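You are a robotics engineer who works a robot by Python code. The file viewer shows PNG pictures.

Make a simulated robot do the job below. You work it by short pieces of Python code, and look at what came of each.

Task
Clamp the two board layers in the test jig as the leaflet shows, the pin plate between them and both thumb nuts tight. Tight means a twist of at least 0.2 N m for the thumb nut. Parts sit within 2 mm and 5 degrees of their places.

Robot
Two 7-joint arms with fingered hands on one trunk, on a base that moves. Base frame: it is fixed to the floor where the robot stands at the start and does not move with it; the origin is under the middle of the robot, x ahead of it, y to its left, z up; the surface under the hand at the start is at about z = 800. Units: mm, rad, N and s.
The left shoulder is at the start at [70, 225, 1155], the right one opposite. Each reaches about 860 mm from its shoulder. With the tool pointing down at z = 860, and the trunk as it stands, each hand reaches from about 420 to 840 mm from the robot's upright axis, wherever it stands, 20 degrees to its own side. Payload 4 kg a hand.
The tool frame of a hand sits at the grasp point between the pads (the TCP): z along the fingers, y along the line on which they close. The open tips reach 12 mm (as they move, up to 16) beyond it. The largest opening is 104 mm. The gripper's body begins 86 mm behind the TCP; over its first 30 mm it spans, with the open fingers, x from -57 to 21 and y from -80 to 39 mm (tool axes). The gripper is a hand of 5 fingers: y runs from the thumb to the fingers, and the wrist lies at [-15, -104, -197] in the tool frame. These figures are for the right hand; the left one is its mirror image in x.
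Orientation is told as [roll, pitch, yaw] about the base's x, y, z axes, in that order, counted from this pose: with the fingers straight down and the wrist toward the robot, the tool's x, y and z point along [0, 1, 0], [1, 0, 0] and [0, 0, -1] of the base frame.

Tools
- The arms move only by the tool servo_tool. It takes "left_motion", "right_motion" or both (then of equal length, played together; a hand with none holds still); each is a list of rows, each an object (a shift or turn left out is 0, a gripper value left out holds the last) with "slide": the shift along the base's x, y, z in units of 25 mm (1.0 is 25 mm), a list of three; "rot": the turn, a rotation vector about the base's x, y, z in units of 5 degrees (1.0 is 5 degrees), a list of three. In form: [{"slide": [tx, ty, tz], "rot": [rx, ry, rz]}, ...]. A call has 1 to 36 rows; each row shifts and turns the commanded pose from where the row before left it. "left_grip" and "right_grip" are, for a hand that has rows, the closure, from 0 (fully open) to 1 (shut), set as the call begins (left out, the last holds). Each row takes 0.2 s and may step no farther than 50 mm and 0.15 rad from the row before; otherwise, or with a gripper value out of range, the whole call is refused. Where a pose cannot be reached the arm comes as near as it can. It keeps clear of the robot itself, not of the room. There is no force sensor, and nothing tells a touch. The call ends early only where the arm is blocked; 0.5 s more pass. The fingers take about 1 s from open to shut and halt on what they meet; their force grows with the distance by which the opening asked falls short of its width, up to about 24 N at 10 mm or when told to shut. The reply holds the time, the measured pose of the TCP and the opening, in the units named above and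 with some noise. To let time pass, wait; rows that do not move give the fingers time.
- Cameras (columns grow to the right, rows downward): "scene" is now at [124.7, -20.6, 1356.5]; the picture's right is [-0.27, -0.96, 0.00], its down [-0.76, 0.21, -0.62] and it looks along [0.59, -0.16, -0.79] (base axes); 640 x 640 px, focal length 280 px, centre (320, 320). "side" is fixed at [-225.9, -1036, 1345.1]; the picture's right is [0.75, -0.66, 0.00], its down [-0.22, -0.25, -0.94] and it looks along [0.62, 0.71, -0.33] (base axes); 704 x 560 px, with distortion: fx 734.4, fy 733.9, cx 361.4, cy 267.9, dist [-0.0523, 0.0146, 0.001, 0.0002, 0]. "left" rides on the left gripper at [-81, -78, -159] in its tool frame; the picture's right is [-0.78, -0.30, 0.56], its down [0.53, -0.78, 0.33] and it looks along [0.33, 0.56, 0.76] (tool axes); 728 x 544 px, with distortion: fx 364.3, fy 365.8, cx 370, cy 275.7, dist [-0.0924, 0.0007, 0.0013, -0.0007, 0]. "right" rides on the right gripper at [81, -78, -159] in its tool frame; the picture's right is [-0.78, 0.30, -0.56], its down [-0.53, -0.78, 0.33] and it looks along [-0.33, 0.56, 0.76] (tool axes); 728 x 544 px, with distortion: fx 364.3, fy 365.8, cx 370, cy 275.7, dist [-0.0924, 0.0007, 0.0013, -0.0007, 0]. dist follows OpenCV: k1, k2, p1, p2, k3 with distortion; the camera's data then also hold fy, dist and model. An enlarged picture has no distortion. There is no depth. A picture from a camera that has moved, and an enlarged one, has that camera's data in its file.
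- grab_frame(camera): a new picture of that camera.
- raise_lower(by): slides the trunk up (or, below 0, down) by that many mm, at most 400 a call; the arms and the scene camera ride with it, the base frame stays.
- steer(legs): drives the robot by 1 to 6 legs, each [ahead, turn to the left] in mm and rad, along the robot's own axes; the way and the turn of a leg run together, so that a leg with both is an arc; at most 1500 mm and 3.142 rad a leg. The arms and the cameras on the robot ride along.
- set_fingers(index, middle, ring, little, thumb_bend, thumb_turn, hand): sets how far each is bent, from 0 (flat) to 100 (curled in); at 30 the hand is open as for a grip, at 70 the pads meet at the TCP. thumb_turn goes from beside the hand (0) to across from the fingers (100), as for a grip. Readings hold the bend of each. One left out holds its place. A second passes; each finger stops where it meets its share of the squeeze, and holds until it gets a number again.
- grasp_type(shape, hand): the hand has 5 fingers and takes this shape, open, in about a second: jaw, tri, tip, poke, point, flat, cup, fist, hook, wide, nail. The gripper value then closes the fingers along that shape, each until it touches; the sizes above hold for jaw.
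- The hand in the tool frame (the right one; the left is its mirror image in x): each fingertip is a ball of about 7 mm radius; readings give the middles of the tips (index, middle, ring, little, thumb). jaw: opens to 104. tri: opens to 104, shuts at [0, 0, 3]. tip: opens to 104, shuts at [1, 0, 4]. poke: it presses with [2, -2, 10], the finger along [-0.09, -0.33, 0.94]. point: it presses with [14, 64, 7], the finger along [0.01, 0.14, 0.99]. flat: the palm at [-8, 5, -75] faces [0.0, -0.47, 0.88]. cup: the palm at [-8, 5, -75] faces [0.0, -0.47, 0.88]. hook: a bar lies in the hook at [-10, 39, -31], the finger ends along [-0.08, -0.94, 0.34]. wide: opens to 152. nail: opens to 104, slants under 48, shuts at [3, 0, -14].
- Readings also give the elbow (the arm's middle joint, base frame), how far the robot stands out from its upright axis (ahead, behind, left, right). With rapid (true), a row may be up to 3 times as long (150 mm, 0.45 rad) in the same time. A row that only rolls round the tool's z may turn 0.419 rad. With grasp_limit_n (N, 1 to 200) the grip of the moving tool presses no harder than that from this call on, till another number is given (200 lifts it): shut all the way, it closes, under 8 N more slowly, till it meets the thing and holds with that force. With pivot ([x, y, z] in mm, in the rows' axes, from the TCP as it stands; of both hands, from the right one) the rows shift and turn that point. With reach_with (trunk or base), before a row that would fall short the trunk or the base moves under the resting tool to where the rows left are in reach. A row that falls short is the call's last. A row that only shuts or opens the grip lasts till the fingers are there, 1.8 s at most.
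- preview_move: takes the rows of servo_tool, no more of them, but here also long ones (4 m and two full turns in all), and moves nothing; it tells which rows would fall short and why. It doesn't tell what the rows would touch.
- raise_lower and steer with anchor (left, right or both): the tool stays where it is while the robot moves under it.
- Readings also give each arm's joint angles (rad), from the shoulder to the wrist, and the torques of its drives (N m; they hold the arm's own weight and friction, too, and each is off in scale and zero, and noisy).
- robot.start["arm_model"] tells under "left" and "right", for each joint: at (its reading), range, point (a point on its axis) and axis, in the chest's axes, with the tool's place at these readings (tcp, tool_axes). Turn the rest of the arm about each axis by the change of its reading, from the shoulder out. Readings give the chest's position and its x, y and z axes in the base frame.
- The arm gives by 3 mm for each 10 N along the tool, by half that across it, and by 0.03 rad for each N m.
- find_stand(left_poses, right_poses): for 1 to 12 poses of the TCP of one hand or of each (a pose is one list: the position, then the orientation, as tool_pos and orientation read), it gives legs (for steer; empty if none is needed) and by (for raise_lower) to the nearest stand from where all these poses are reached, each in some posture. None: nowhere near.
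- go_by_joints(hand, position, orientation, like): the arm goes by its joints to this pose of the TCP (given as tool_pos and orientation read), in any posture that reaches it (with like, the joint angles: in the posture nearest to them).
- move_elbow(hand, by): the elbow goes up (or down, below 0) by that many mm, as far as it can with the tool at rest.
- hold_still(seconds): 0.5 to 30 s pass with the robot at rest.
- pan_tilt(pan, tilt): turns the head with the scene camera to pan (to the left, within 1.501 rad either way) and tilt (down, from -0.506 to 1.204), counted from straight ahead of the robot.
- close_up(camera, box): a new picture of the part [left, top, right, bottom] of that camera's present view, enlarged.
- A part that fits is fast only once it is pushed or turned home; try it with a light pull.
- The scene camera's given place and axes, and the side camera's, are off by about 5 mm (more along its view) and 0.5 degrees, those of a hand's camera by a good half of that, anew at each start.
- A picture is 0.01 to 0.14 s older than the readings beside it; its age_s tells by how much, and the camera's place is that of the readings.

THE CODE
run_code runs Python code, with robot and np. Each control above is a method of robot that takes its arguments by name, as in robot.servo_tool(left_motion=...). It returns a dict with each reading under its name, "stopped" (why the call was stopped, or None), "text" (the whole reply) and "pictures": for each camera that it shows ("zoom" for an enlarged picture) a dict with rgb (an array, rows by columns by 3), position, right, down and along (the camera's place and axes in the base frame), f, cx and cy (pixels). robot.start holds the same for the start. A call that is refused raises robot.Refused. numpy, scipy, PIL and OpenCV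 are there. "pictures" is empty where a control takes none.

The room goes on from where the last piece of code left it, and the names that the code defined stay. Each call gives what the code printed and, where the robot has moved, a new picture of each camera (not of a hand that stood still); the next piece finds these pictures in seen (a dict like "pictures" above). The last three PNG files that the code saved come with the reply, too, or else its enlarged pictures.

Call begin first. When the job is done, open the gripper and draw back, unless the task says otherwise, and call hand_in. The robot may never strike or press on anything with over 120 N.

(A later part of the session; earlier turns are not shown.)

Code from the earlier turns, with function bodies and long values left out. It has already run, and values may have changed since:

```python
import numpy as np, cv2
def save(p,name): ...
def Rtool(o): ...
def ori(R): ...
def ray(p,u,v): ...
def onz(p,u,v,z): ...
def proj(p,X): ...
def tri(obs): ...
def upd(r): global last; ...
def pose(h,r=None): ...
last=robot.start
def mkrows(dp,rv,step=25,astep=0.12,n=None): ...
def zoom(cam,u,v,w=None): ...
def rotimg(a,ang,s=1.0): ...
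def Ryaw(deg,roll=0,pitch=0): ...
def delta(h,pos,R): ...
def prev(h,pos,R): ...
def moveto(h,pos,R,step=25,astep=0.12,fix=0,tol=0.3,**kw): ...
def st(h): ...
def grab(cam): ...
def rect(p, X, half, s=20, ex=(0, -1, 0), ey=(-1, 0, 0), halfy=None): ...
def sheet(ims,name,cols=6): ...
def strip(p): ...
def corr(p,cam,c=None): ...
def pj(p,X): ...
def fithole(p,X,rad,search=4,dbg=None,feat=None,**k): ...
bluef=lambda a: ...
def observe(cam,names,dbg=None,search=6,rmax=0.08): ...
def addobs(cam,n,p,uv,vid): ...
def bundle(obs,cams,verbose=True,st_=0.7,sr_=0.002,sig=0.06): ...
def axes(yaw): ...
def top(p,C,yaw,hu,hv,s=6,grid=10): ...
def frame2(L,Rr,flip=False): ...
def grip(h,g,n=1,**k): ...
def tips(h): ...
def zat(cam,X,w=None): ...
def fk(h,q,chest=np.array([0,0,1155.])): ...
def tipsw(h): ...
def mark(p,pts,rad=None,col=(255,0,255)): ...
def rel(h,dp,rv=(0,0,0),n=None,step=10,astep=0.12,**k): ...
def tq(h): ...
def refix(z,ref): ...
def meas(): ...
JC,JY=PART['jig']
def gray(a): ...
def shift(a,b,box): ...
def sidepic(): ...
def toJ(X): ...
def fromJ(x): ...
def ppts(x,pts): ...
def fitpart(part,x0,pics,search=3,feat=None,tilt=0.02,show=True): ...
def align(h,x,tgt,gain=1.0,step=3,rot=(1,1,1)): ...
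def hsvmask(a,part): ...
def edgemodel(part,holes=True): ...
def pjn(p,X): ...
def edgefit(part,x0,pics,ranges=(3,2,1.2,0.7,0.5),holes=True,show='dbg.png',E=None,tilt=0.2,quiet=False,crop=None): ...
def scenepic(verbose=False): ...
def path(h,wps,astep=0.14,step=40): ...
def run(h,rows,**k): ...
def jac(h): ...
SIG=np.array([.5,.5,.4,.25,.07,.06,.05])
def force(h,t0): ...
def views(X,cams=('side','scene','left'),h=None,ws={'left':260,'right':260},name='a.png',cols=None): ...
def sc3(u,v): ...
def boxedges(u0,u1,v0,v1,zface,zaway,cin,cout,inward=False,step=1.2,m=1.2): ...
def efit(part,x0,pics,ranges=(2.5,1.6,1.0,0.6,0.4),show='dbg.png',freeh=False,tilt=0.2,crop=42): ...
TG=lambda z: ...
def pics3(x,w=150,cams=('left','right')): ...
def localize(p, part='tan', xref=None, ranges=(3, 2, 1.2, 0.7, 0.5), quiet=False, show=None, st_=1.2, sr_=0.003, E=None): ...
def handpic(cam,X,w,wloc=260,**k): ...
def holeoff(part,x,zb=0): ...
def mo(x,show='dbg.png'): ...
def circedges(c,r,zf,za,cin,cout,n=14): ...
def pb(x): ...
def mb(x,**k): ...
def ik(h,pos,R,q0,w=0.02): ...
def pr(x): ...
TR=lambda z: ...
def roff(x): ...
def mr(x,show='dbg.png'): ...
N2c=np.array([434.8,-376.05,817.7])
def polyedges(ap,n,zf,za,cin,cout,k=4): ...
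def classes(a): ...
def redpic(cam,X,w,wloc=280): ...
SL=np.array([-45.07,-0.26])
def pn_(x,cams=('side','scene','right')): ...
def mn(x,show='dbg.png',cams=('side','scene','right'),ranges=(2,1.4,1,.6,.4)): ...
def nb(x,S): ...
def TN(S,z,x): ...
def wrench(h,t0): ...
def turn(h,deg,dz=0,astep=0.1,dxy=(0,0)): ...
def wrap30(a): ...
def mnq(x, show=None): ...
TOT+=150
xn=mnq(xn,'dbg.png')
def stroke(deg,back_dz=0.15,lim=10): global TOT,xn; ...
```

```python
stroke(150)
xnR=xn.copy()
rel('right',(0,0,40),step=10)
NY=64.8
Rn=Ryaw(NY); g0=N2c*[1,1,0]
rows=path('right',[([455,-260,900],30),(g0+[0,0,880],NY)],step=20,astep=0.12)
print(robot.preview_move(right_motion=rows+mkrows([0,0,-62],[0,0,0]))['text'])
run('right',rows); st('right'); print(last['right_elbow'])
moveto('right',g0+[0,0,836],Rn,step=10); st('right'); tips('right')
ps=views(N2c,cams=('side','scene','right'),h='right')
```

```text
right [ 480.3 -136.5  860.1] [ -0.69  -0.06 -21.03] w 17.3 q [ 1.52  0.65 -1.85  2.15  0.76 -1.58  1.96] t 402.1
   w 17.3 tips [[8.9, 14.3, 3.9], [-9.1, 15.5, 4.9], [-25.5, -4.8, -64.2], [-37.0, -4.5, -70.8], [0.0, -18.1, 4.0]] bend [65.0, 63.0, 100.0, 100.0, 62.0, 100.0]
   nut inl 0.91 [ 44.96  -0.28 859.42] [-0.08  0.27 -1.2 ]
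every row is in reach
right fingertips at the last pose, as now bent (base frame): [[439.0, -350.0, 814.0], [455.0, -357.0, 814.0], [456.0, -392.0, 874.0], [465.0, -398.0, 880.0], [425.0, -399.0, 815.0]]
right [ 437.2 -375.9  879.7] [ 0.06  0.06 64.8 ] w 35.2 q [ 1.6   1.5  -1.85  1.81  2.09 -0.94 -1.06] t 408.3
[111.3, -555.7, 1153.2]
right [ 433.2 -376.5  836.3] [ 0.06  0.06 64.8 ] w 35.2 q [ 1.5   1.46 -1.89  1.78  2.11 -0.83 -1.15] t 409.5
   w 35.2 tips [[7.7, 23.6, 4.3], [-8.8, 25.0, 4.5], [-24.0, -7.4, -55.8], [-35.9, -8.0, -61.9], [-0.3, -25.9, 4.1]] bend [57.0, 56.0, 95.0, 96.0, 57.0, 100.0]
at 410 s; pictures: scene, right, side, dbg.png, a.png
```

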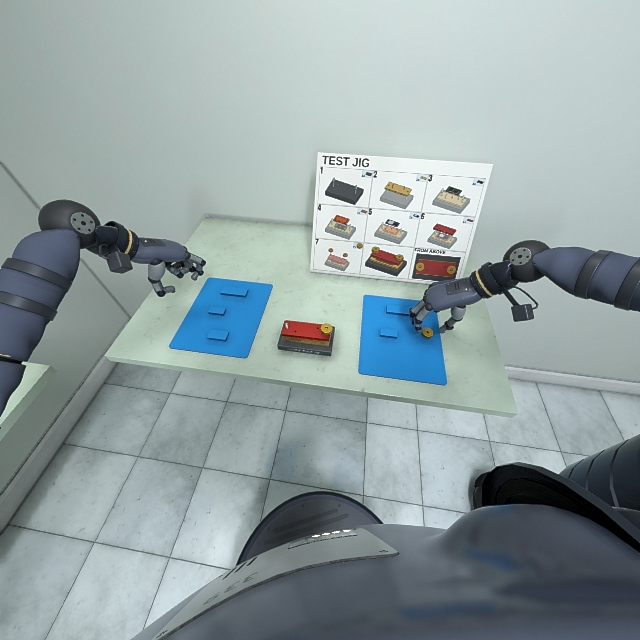

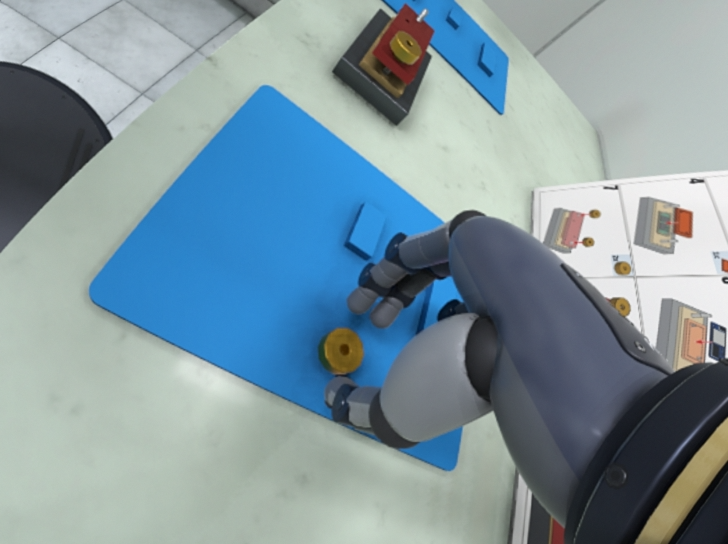

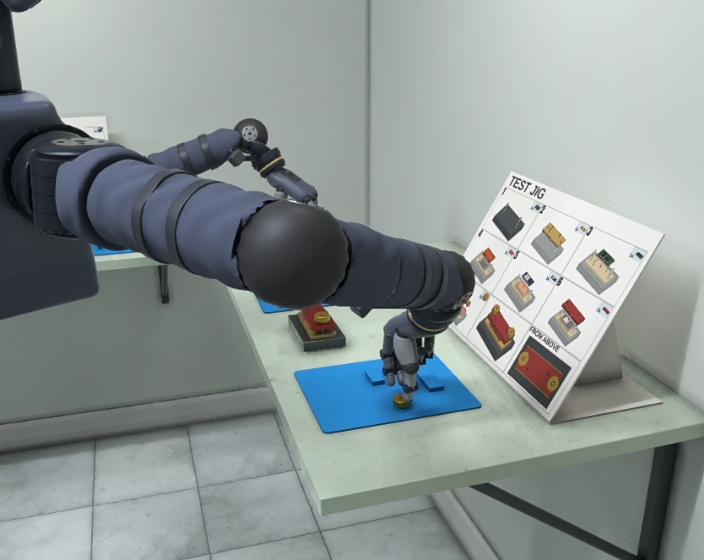

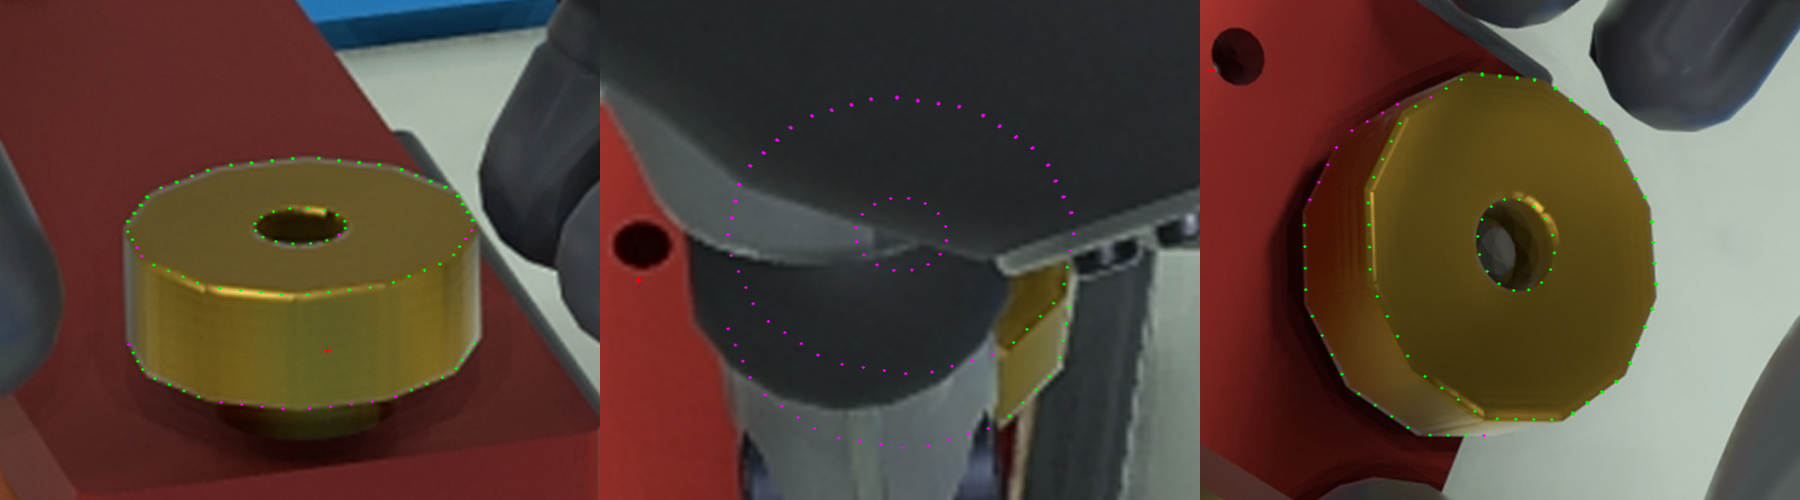

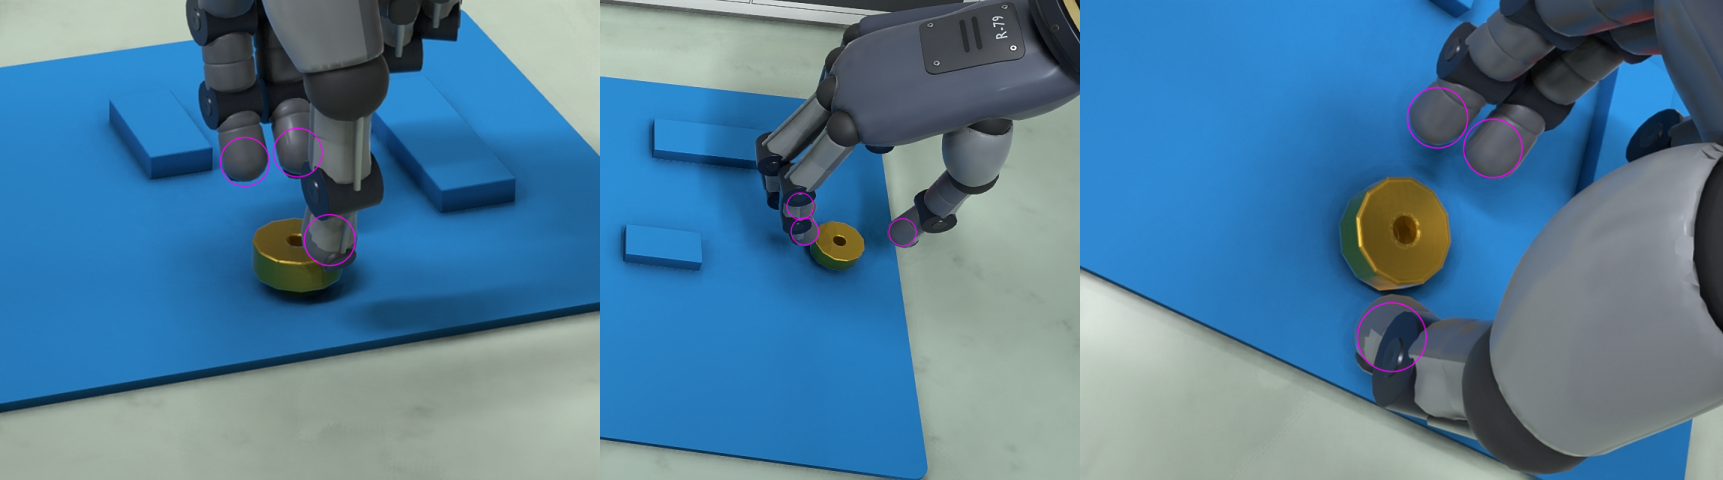

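```python
p,R=pose('right')
rel('right',g0+R@[0,0.7,0]+[0,0,818.3]-p,step=4); st('right')
grip('right',1.0,grasp_limit_n=10); upd(robot.hold_still(seconds=0.7)); st('right'); tips('right')
rel('right',(0,0,16),step=4); tips('right')
p3=zat('side',N2c+[0,0,10],70)
if last['right_width']>12:
    rel('right',(0,0,70),step=15)
    NY=100;SS=SL
    rows=path('right',[(fromJ([SS[0],SS[1],905]),NY)],step=18)
    t=robot.preview_move(right_motion=rows+mkrows([0,0,-45],[0,0,0]))['text']; print(t)
    if t.startswith('every'):
        run('right',rows); rel('right',(0,0,-21),step=5); upd(robot.hold_still(seconds=0.5)); st('right'); print(last['right_elbow'])
        ps=views(fromJ([-45,0,875]),cams=('side','scene','right'),ws={'side':80,'right':200})
save(p3,'b.png')
```

```text
right [ 436.2 -373.8  815.8] [ 0.06  0.06 64.8 ] w 35.2 q [ 1.46  1.44 -1.9   1.75  2.13 -0.78 -1.18] t 410.9
right [ 436.2 -374.   816. ] [-0.06  0.06 64.8 ] w 17.8 q [ 1.46  1.44 -1.9   1.75  2.13 -0.78 -1.18] t 413.3
   w 17.8 tips [[8.8, 15.8, 2.3], [-8.4, 14.9, 4.0], [-24.8, -5.6, -63.8], [-36.9, -5.9, -69.8], [-0.2, -16.5, 3.0]] bend [64.0, 63.0, 100.0, 100.0, 63.0, 100.0]
   w 17.8 tips [[8.8, 15.8, 2.3], [-8.4, 14.9, 4.0], [-24.3, -4.2, -65.2], [-36.9, -5.5, -69.7], [-0.2, -16.5, 3.0]] bend [64.0, 63.0, 100.0, 100.0, 63.0, 100.0]
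every row is in reach
right fingertips at the last pose, as now bent (base frame): [[506.0, -41.0, 858.0], [524.0, -39.0, 857.0], [543.0, -56.0, 926.0], [555.0, -54.0, 931.0], [520.0, -72.0, 858.0]]
right [518.1 -56.2 884.8] [-0.29  0.23 99.81] w 18.3 q [ 1.5   0.59 -1.71  1.52  2.06 -0.98 -1.01] t 422.2
[355.3, -392.9, 1142.0]
at 422 s; pictures: scene, right, side, a.png, b.png
```

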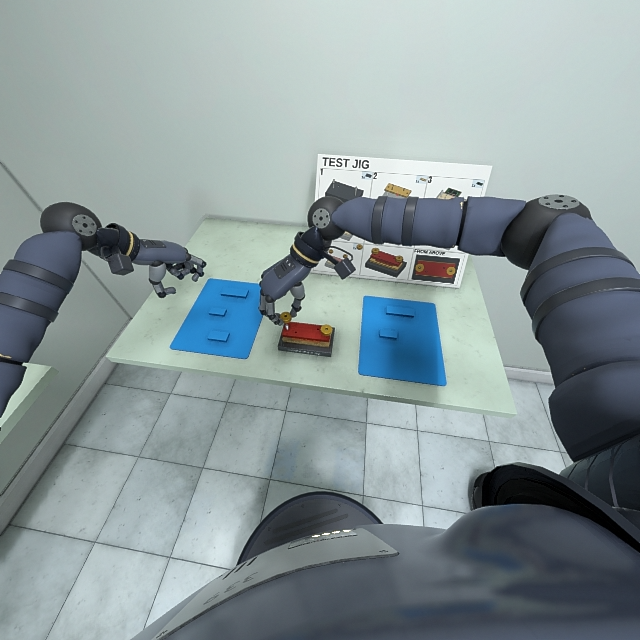

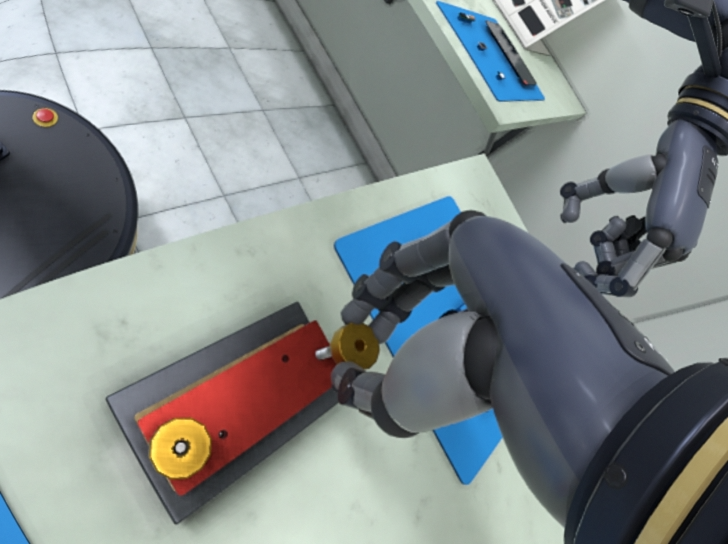

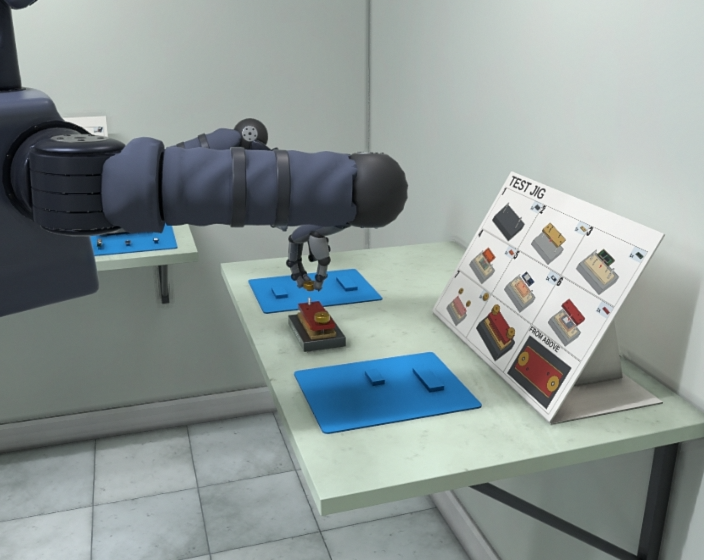

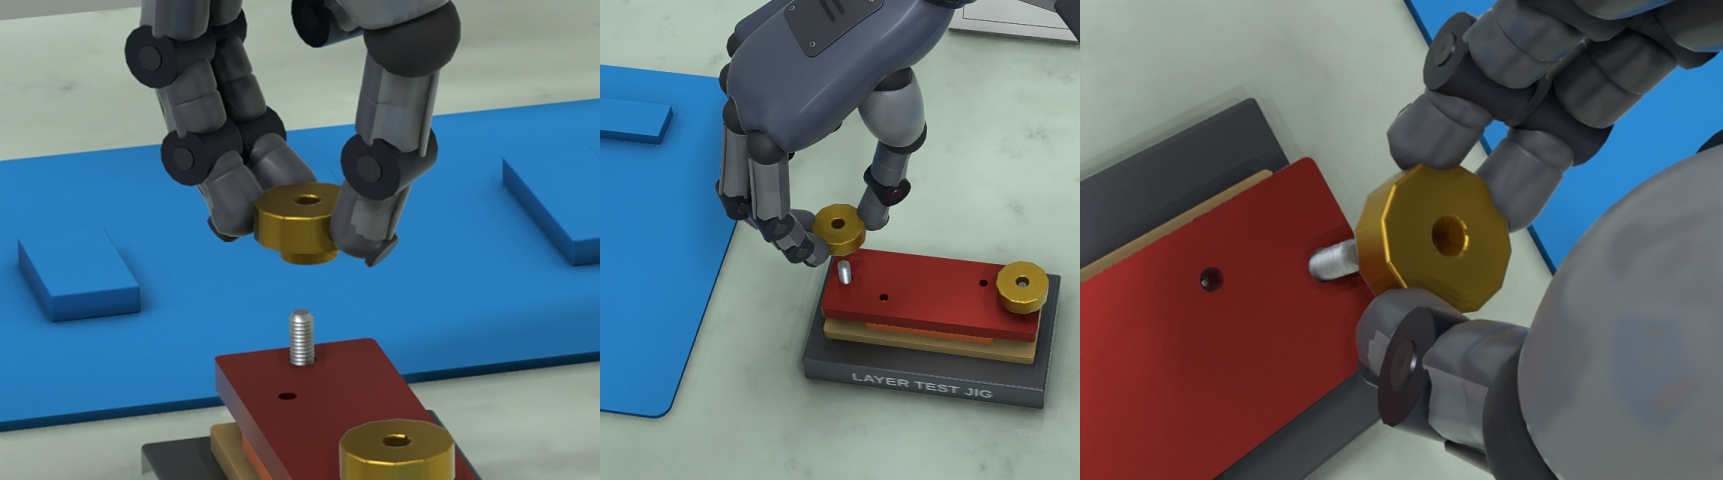

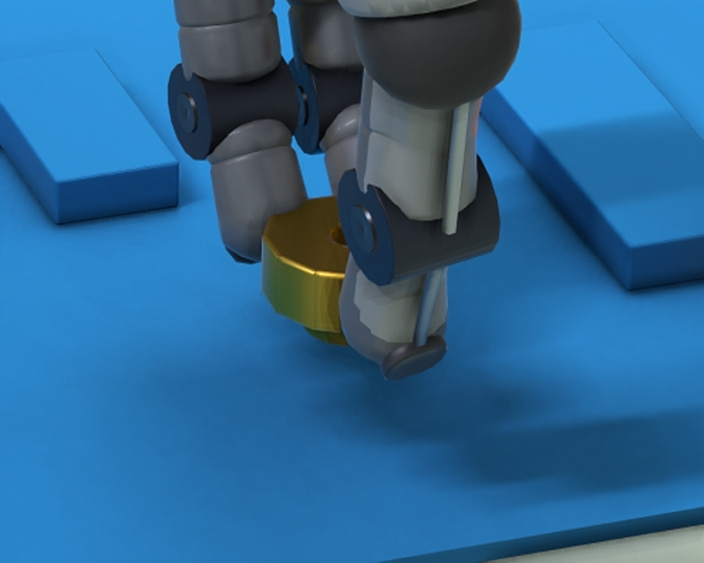

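```python
X,e=tri([(ps['side'],308*563/480,200*563/480),(ps['scene'],238*640/480,223*640/480),(ps['right'],370*544/480,236*544/480)]); print(toJ(X),e)
xn=np.r_[toJ(X),0,0,np.radians((NY-JY)%30)]
xn=mn(xn)
xn=align('right',xn,TN(SS,875,xn),gain=0.9,step=3); xn=mn(xn); print('   off',nb(xn,SS))
xn=align('right',xn,TN(SS,872.7,xn),gain=0.6,step=2,rot=(.5,.5,0)); xn=mn(xn); print('   off',nb(xn,SS))
t0=tq('right')
for k in range(18):
    off=np.linalg.norm(nb(xn,SS))
    dz=1.2 if (off<0.6 or xn[2]<868.5) else 0.1
    xn=align('right',xn,TN(SS,xn[2]-dz,xn),gain=0.45,step=1,rot=(0,0,0)); xn=mn(xn); f=force('right',t0); print('   off',nb(xn,SS),'F',f,pose('right')[0])
    if f[2]>2 or xn[2]<859.8 or np.abs(np.degrees(xn[3:5])).max()>4: break
save(zat('side',fromJ([-45,0,860]),60),'b.png')
```

```text
[-46.14   2.74 884.71] [0.47, 0.45, 0.69]
nut n [68, 87, 86] inl 0.83 pos [-45.5    2.32 884.63] rot [-0.14 -1.21  5.86] holes 
nut n [63, 87, 84] inl 0.83 pos [-44.76  -0.05 875.54] rot [-1.37 -0.08  6.23] holes 
   off [ 0.35 -0.14]
nut n [66, 88, 85] inl 0.84 pos [-45.33  -0.86 872.29] rot [ 0.31 -0.45  6.07] holes 
   off [-0.14 -0.51]
nut n [69, 88, 86] inl 0.88 pos [-45.    -0.53 871.47] rot [ 1.75 -0.47  4.63] holes 
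   off [0.17 0.18] F [ 0.26 -0.08 -0.62] [515.7 -54.8 870.5]
nut n [67, 88, 85] inl 0.88 pos [-45.17  -0.7  870.49] rot [ 1.14 -0.33  5.71] holes 
   off [-0.03 -0.15] F [ 0.33  0.51 -1.85] [516.3 -54.8 870.5]
nut n [66, 90, 85] inl 0.85 pos [-45.4   -0.51 869.22] rot [ 1.2  -0.4   5.28] holes 
   off [-0.24  0.06] F [ 0.28 -0.18 -0.49] [517.1 -55.6 869.6]
nut n [69, 87, 86] inl 0.86 pos [-45.5   -0.33 867.89] rot [ 1.37 -0.63  5.37] holes 
   off [-0.29  0.29] F [ 0.36  0.1  -1.24] [516.1 -54.7 867.5]
nut n [69, 86, 87] inl 0.85 pos [-45.54  -0.22 866.45] rot [ 1.15 -0.27  5.09] holes 
   off [-0.41  0.34] F [ 0.41 -0.43 -0.65] [515.6 -54.4 865.7]
nut n [69, 88, 86] inl 0.88 pos [-44.69   0.32 864.87] rot [ 1.17 -0.74  5.1 ] holes 
   off [0.56 0.88] F [ 0.37  0.01 -0.82] [516.1 -56.3 864.2]
nut n [69, 88, 86] inl 0.88 pos [-44.89   0.52 864.41] rot [1.04 0.31 5.17] holes 
   off [0.09 1.04] F [-0.11  0.18 -0.98] [516.2 -56.2 864. ]
nut n [68, 91, 82] inl 0.91 pos [-44.54  -0.06 863.17] rot [ 0.44 -0.8   4.91] holes 
   off [0.73 0.32] F [ 0.29  0.51 -1.  ] [515.4 -55.9 863.1]
nut n [68, 90, 83] inl 0.91 pos [-44.9   -0.24 861.75] rot [ 0.76 -0.71  5.09] holes 
   off [0.34 0.22] F [-0.09  1.15 -1.68] [514.8 -54.1 861.2]
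nut n [69, 92, 88] inl 0.87 pos [-44.95  -0.19 861.5 ] rot [1.18 0.33 4.82] holes 
   off [0.02 0.37] F [0.01 0.46 1.62] [514.9 -54.  860.9]
nut n [70, 89, 85] inl 0.90 pos [-44.91  -0.22 861.52] rot [1.19 0.38 5.05] holes 
   off [0.05 0.34] F [ 2.32 -1.11  4.09] [516.3 -55.  861.5]
at 435 s; pictures: scene, right, side, dbg.png, b.png
```

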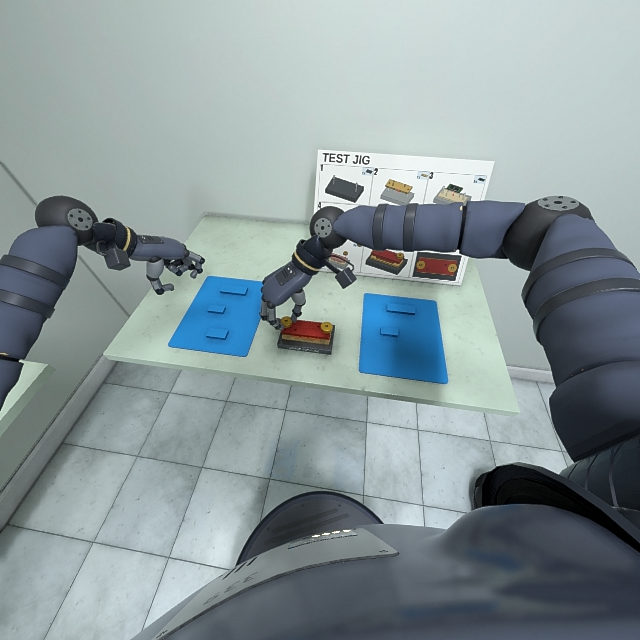

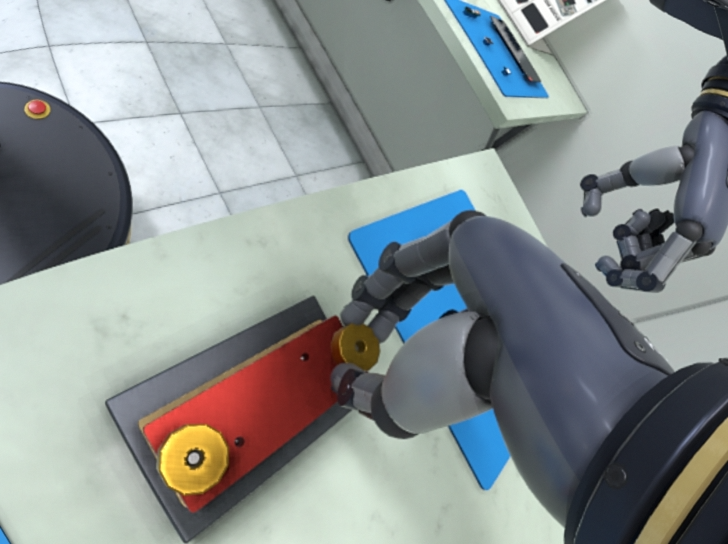

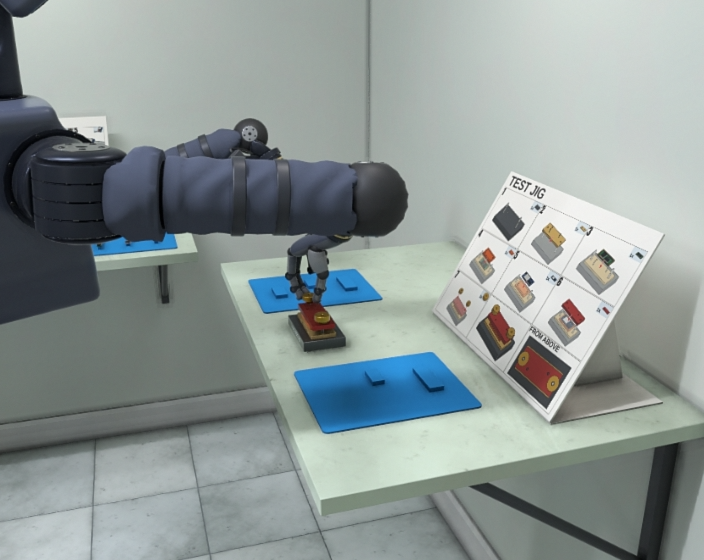

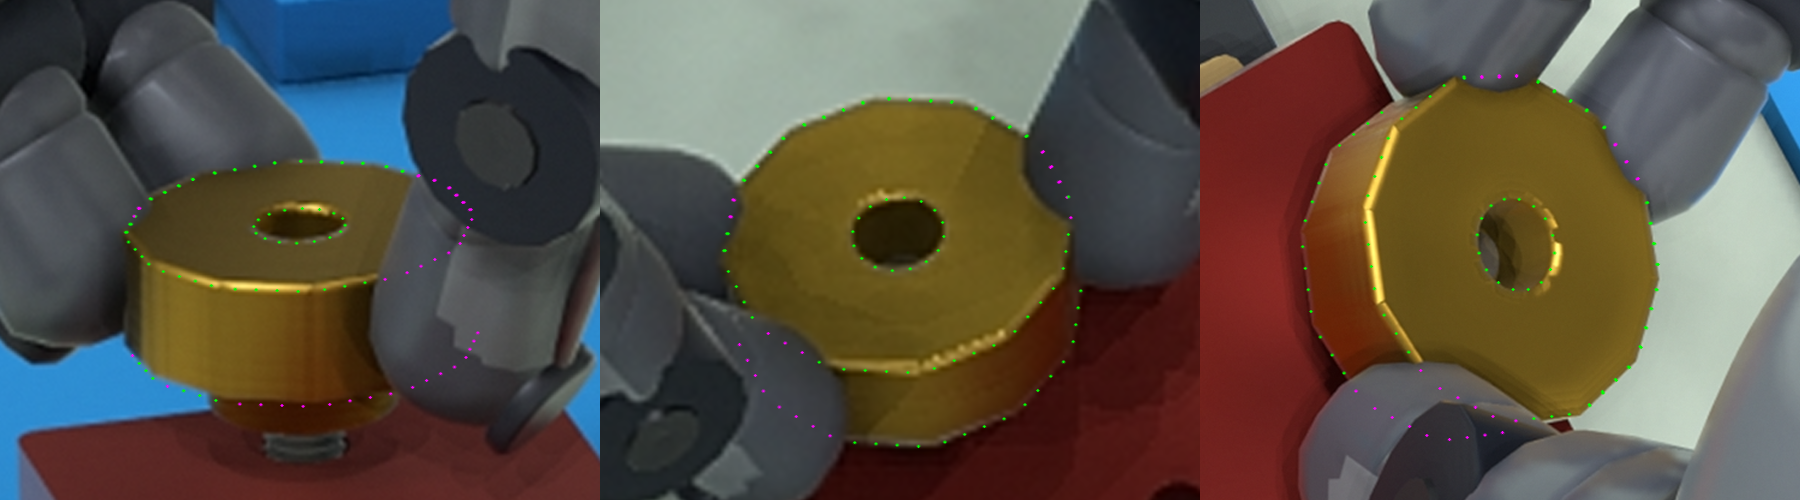

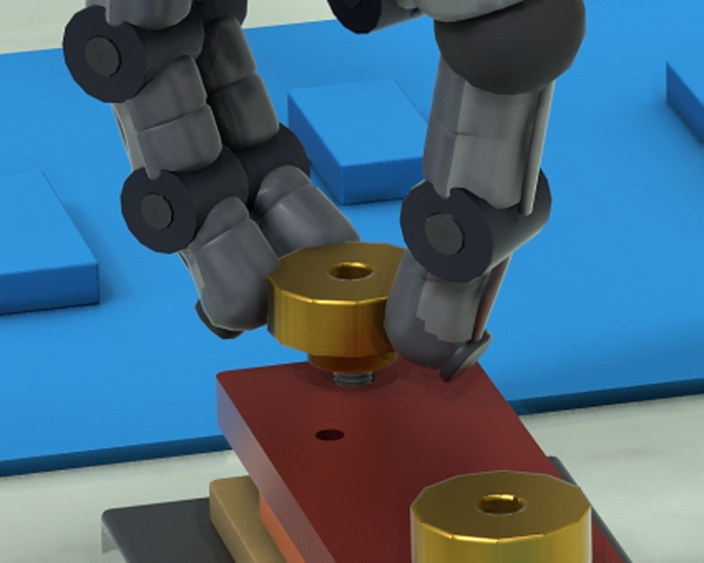

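```python
import inspect
print(st('right'))
print(SS, xn, xnR, TOT)
```

```text
right [516.3 -55.  861.5] [-1.2  -0.46 99.75] w 18.8 q [ 1.5   0.59 -1.76  1.54  2.08 -0.92 -1.03] t 434.7
None
[-45.07  -0.26] [-44.91  -0.22 861.52   0.02   0.01   0.09] [ 44.96  -0.28 859.42  -0.     0.    -0.02] 870
at 435 s; pictures: none, as the robot has not moved
```

```python
TOT=0
tq0=tq('right')
turn('right',-120,-0.3); TOT+=120
upd(robot.hold_still(seconds=0.5)); st('right'); tips('right')
grip('right',0.66)
xn[2]-=0.3
xn=mnq(xn,'dbg.png')
st('right')
ps=views(fromJ([SS[0],SS[1],855]),cams=('side','scene','right'),h='right')
```

```text
right [514.2 -55.3 859.9] [ -1.15  -0.97 -19.77] w 17.6 q [ 1.55  0.38 -1.84  1.91  0.84 -1.58  1.97] t 439.8
   w 17.6 tips [[8.9, 15.7, 4.0], [-9.0, 15.0, 4.0], [-24.4, -4.1, -65.9], [-37.4, -5.0, -70.8], [-0.7, -17.0, 2.9]] bend [64.0, 64.0, 100.0, 100.0, 63.0, 100.0]
   nut inl 0.96 [-45.01  -0.22 861.45] [ 0.12 -0.54  9.08]
right [513.9 -55.3 857.9] [ -1.32  -1.03 -19.65] w 33.8 q [ 1.54  0.38 -1.84  1.91  0.84 -1.58  1.97] t 441.3
at 441 s; pictures: scene, right, side, dbg.png, a.png
```

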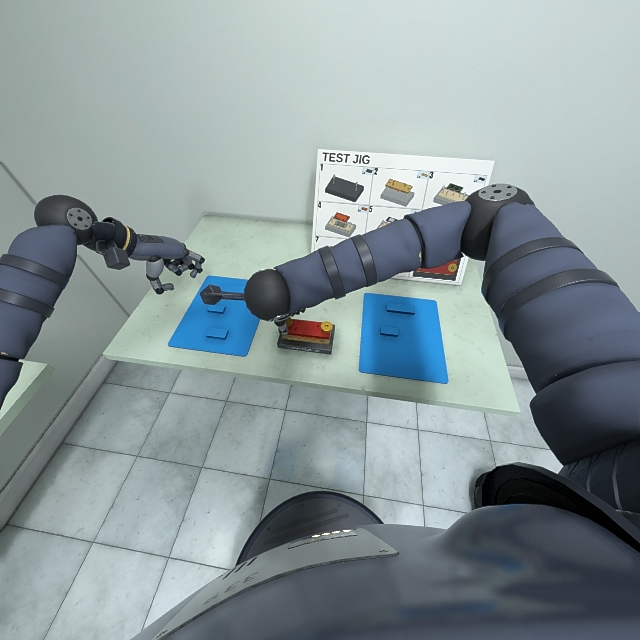

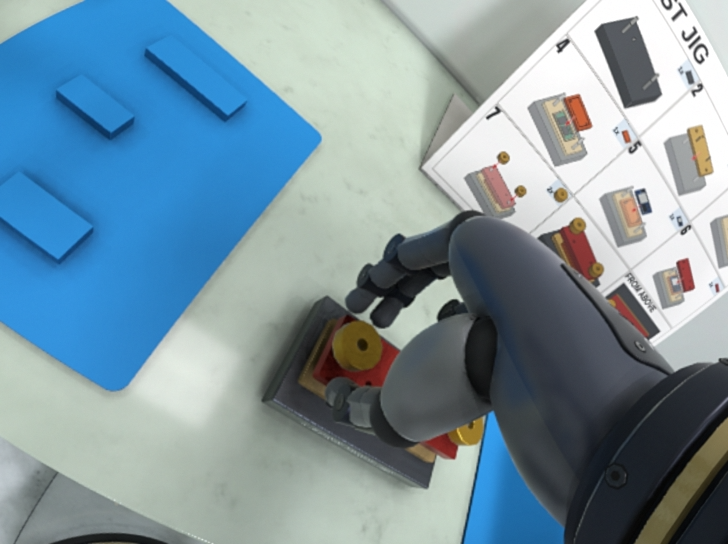

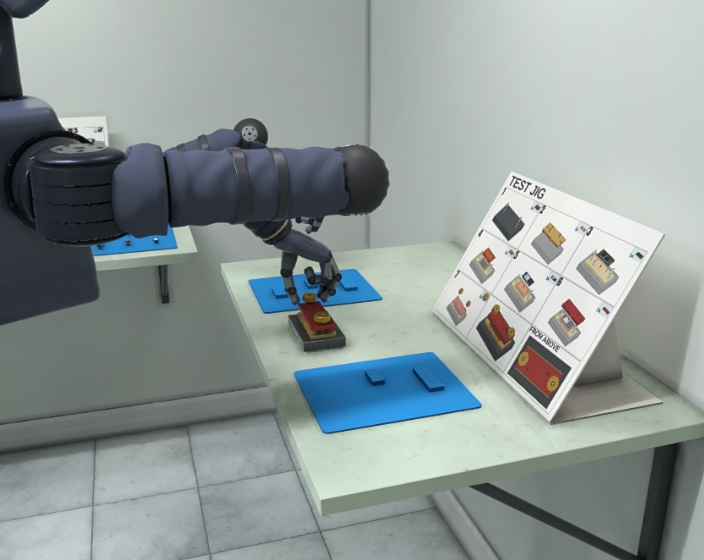

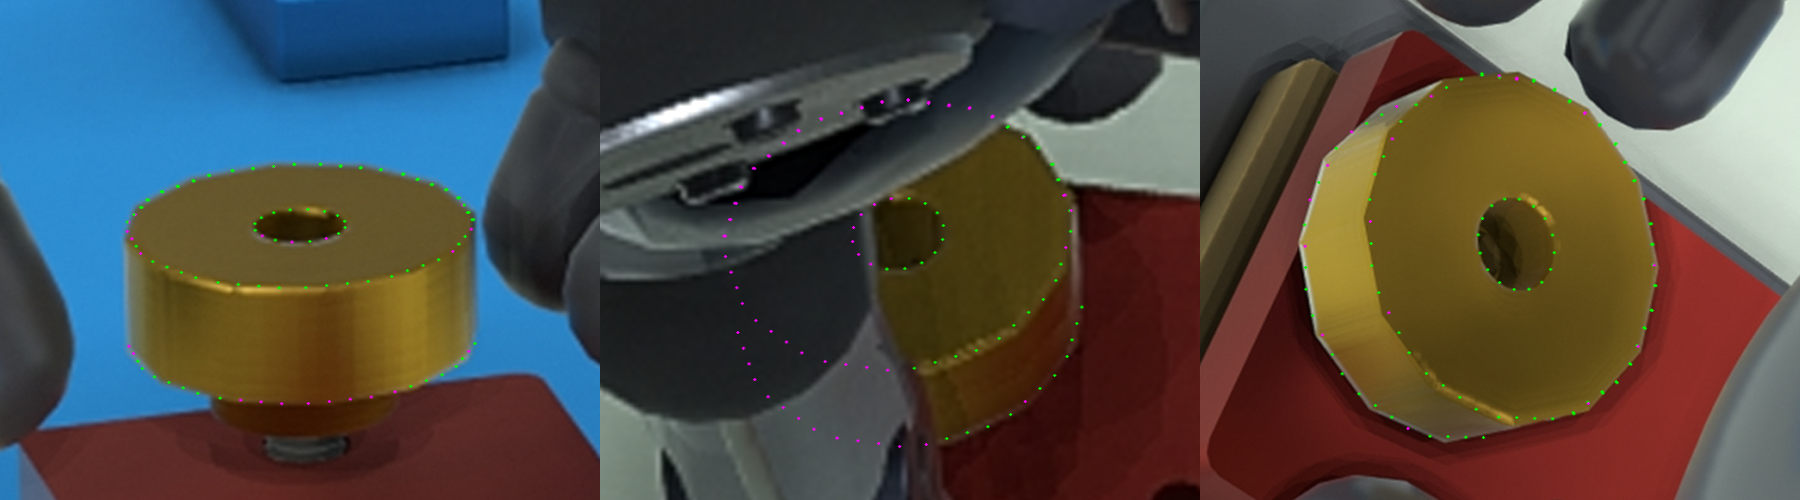

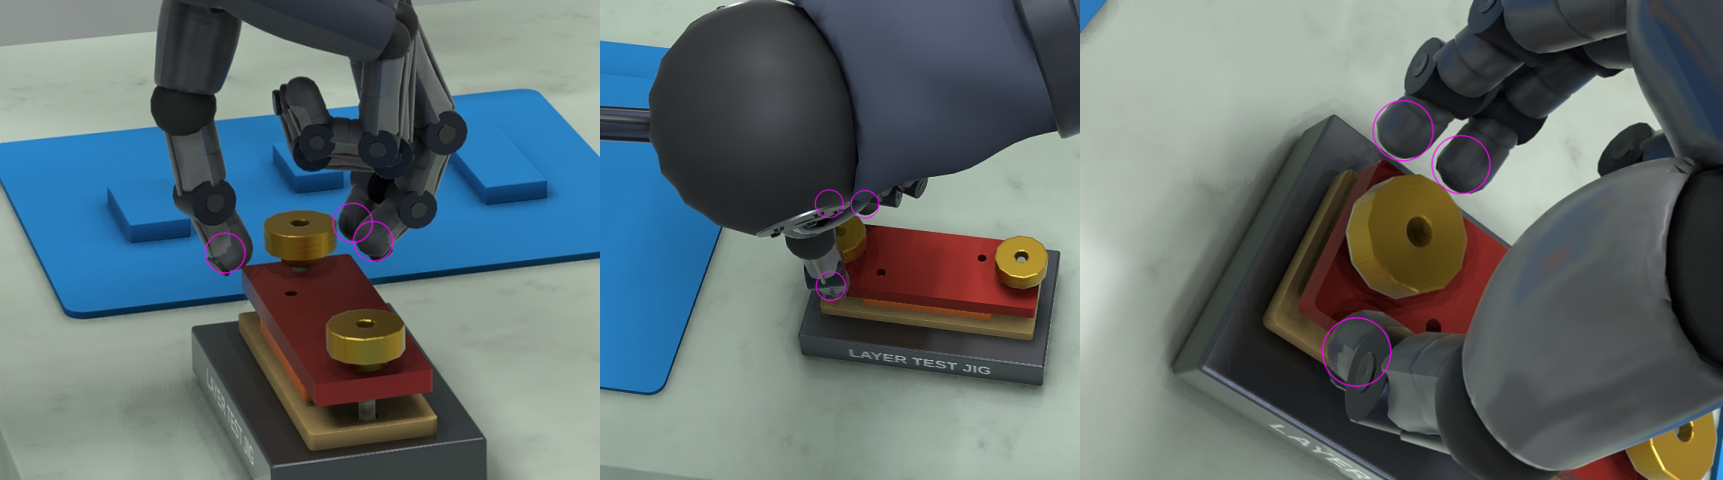

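```python
c=fromJ([SS[0],SS[1],860.0]); print(c)
p,R=pose('right')[:2]
rel('right',[0,0,2.0]); st('right')
stroke(150,back_dz=0.0)
st('right')
```

```text
[515.12 -55.76 860.  ]
right [514.2 -54.8 862.3] [ -1.2   -0.86 -19.71] w 33.8 q [ 1.55  0.38 -1.84  1.91  0.84 -1.58  1.96] t 441.8
right [516.3 -55.1 860.1] [ -1.09  -0.86 -20.28] w 15.6 q [ 1.57  0.36 -1.86  1.9   0.86 -1.56  1.99] t 454.3
   w 15.6 tips [[9.5, 13.1, 5.1], [-8.4, 16.7, 4.0], [-24.8, -3.9, -65.0], [-36.6, -6.3, -70.8], [0.1, -18.3, 2.8]] bend [64.0, 64.0, 100.0, 100.0, 62.0, 100.0]
   nut inl 0.96 [-44.96  -0.11 860.91] [  1.17   0.31 -13.86]
right [513.6 -55.4 862. ] [ -1.26  -0.63 -20.11] w 36.0 q [ 1.57  0.37 -1.86  1.9   0.87 -1.56  1.98] t 455.8
at 456 s; pictures: scene, side, dbg.png
```

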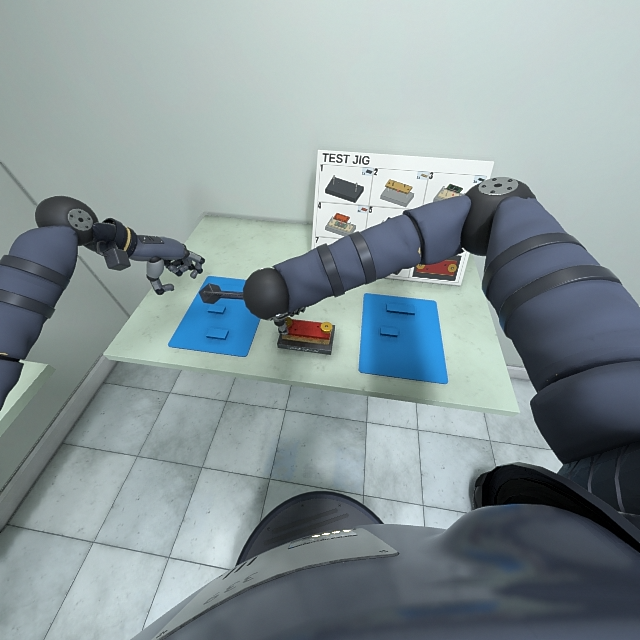

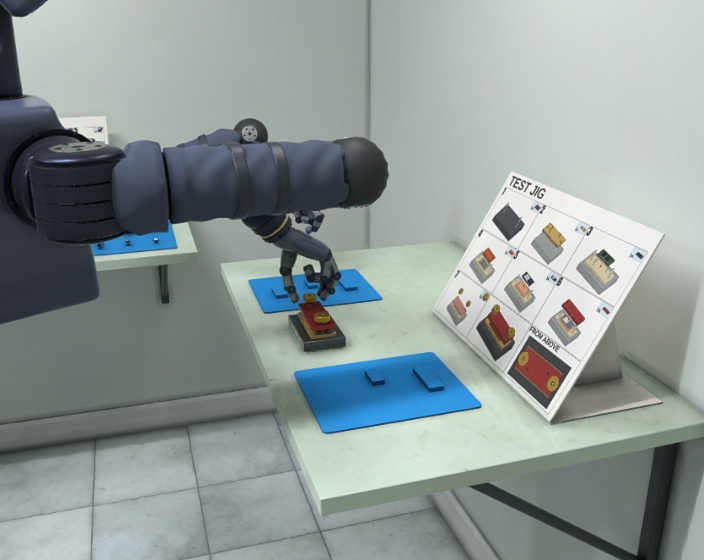

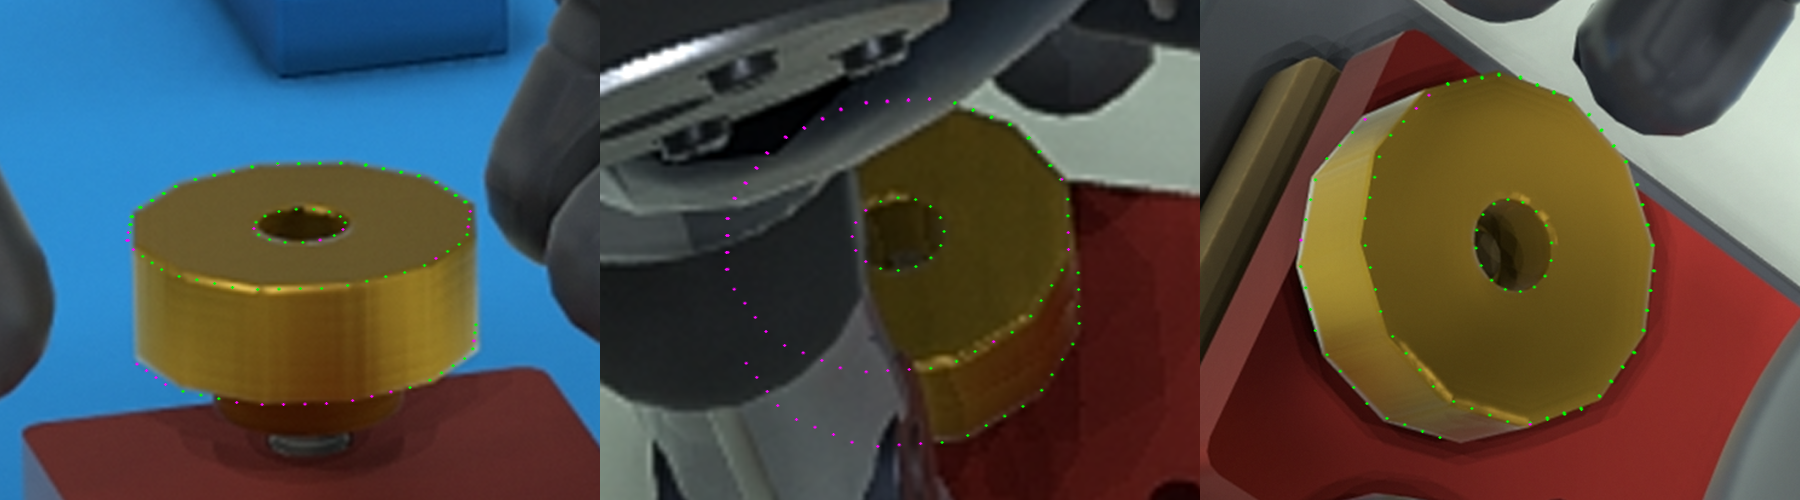

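```python
stroke(150,back_dz=-1.2); st('right')
stroke(150,back_dz=0.0); st('right')
stroke(150,back_dz=0.0); st('right')
print(TOT)
```

```text
right [515.6 -54.3 859.3] [ -1.32  -1.03 -20.51] w 17.7 q [ 1.55  0.36 -1.87  1.89  0.84 -1.56  1.99] t 468.2
   w 17.7 tips [[8.4, 14.2, 4.3], [-9.6, 14.1, 4.5], [-25.8, -4.5, -66.4], [-37.0, -5.9, -71.5], [0.0, -18.3, 3.6]] bend [65.0, 64.0, 100.0, 100.0, 61.0, 100.0]
   nut inl 0.94 [-44.92  -0.16 860.53] [ 1.19  0.35 -6.56]
right [515.5 -54.5 858.2] [ -1.38  -0.8  -20.34] w 36.2 q [ 1.55  0.36 -1.87  1.89  0.84 -1.56  1.99] t 469.8
right [515.5 -55.5 860.2] [ -1.38  -0.86 -20.45] w 15.1 q [ 1.55  0.36 -1.86  1.9   0.84 -1.57  1.99] t 482.5
   w 15.1 tips [[9.0, 14.9, 4.3], [-8.1, 13.7, 4.2], [-25.0, -4.6, -65.2], [-36.9, -4.3, -70.8], [0.3, -16.6, 3.3]] bend [63.0, 65.0, 100.0, 100.0, 63.0, 100.0]
   nut inl 0.93 [-44.93  -0.18 860.15] [ 1.15  0.32 -5.38]
right [514.6 -54.6 860.2] [ -1.38  -0.86 -20.45] w 35.3 q [ 1.55  0.36 -1.86  1.9   0.84 -1.57  1.99] t 484.0
right [515.5 -56.  858.5] [ -1.09  -0.57 -20.8 ] w 18.1 q [ 1.55  0.37 -1.84  1.9   0.85 -1.58  1.98] t 496.5
   w 18.1 tips [[9.5, 16.6, 3.4], [-8.6, 15.1, 3.0], [-24.7, -4.4, -64.9], [-37.5, -5.5, -70.7], [1.1, -16.9, 2.5]] bend [63.0, 65.0, 100.0, 100.0, 63.0, 100.0]
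   nut inl 0.93 [-44.9   -0.17 859.71] [ 1.17  0.41 -3.8 ]
right [513.7 -55.5 859.1] [ -1.09  -0.52 -20.8 ] w 35.2 q [ 1.55  0.37 -1.84  1.9   0.85 -1.58  1.98] t 498.0
720
at 498 s; pictures: scene, side, dbg.png
```

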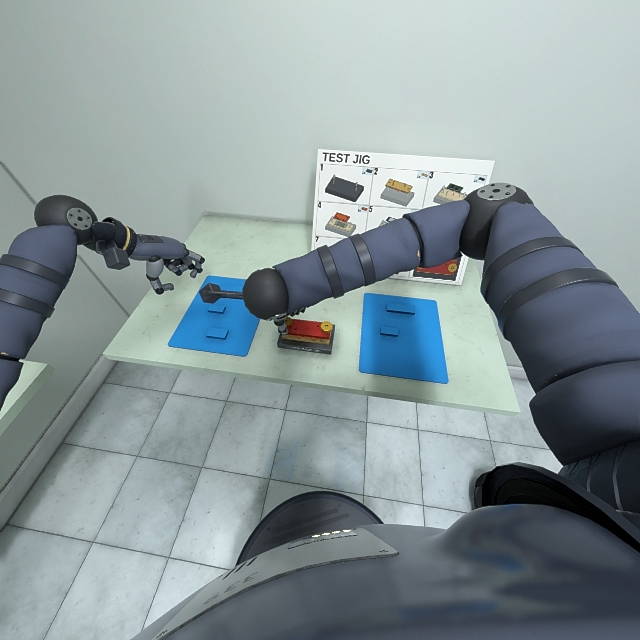

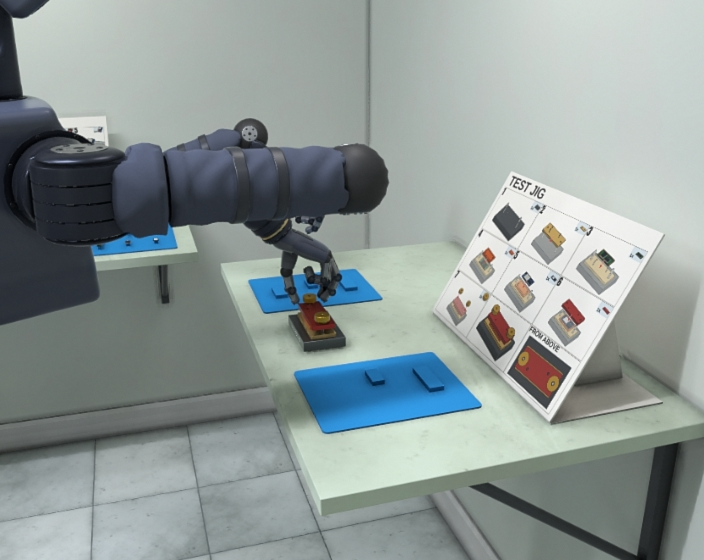

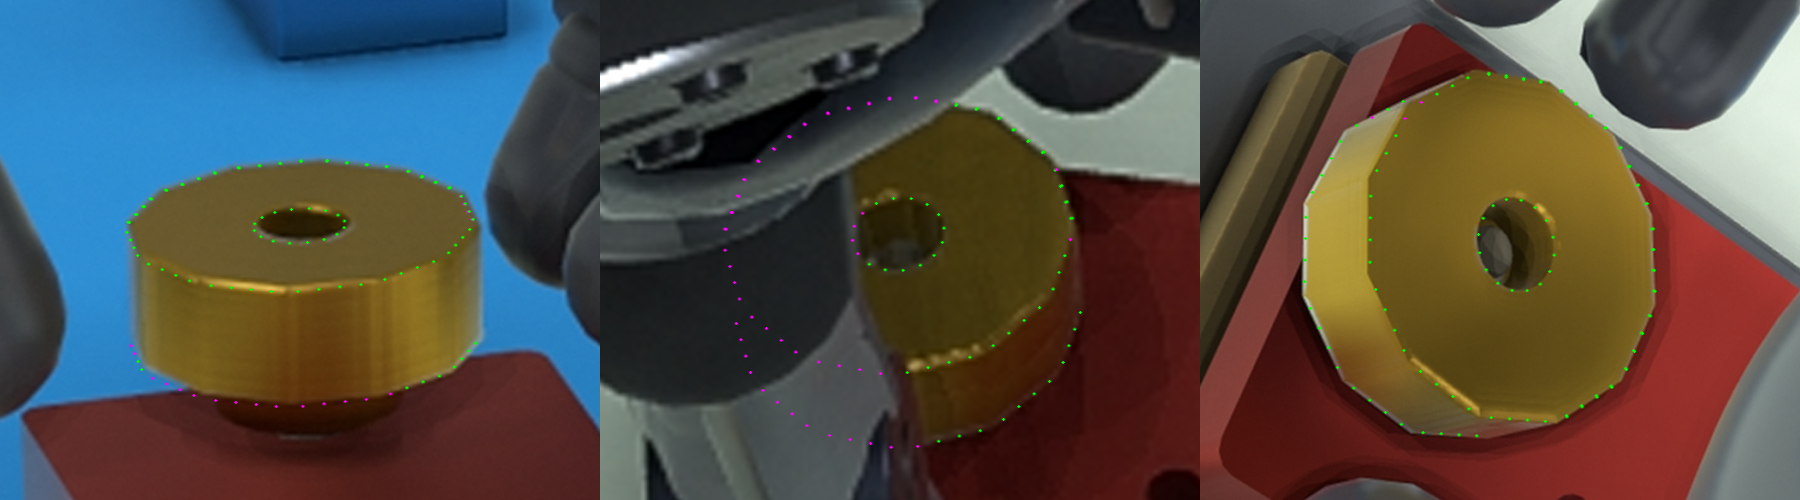

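```python
stroke(150,back_dz=0.6,lim=8); st('right')
z=zat('side',fromJ([0,0,845]),w=110); save(z['rgb'],'a.png')
print(list(last.keys()))
```

```text
right [516.6 -55.2 859.9] [ -0.92  -1.09 -20.91] w 16.9 q [ 1.55  0.36 -1.86  1.9   0.84 -1.57  2.  ] t 510.4
   w 16.9 tips [[7.8, 12.9, 4.4], [-8.7, 14.8, 3.4], [-24.6, -4.3, -66.0], [-37.4, -5.2, -70.6], [0.7, -18.8, 3.7]] bend [65.0, 64.0, 100.0, 100.0, 62.0, 100.0]
   nut inl 0.93 [-44.93  -0.13 859.27] [ 1.19  0.39 -0.74]
right [514.3 -54.9 860. ] [ -0.97  -0.63 -21.03] w 35.1 q [ 1.55  0.37 -1.86  1.9   0.85 -1.57  1.99] t 511.9
['stopped', 'text', 'clock', 'left_tool_pos', 'left_orientation', 'left_width', 'left_shape', 'left_bend', 'left_fingertips', 'left_joint angles', 'left_joint torques', 'left_elbow', 'right_tool_pos', 'right_orientation', 'right_width', 'right_shape', 'right_bend', 'right_fingertips', 'right_joint angles', 'right_joint torques', 'right_elbow', "right joints allow a turn about the tool's z of", 'trunk travel left (down, up)', 'robot x, y, heading', 'stands out', 'chest position', 'chest axes', 'head pan, tilt', 'pictures']
at 512 s; pictures: scene, side, dbg.png, a.png
```

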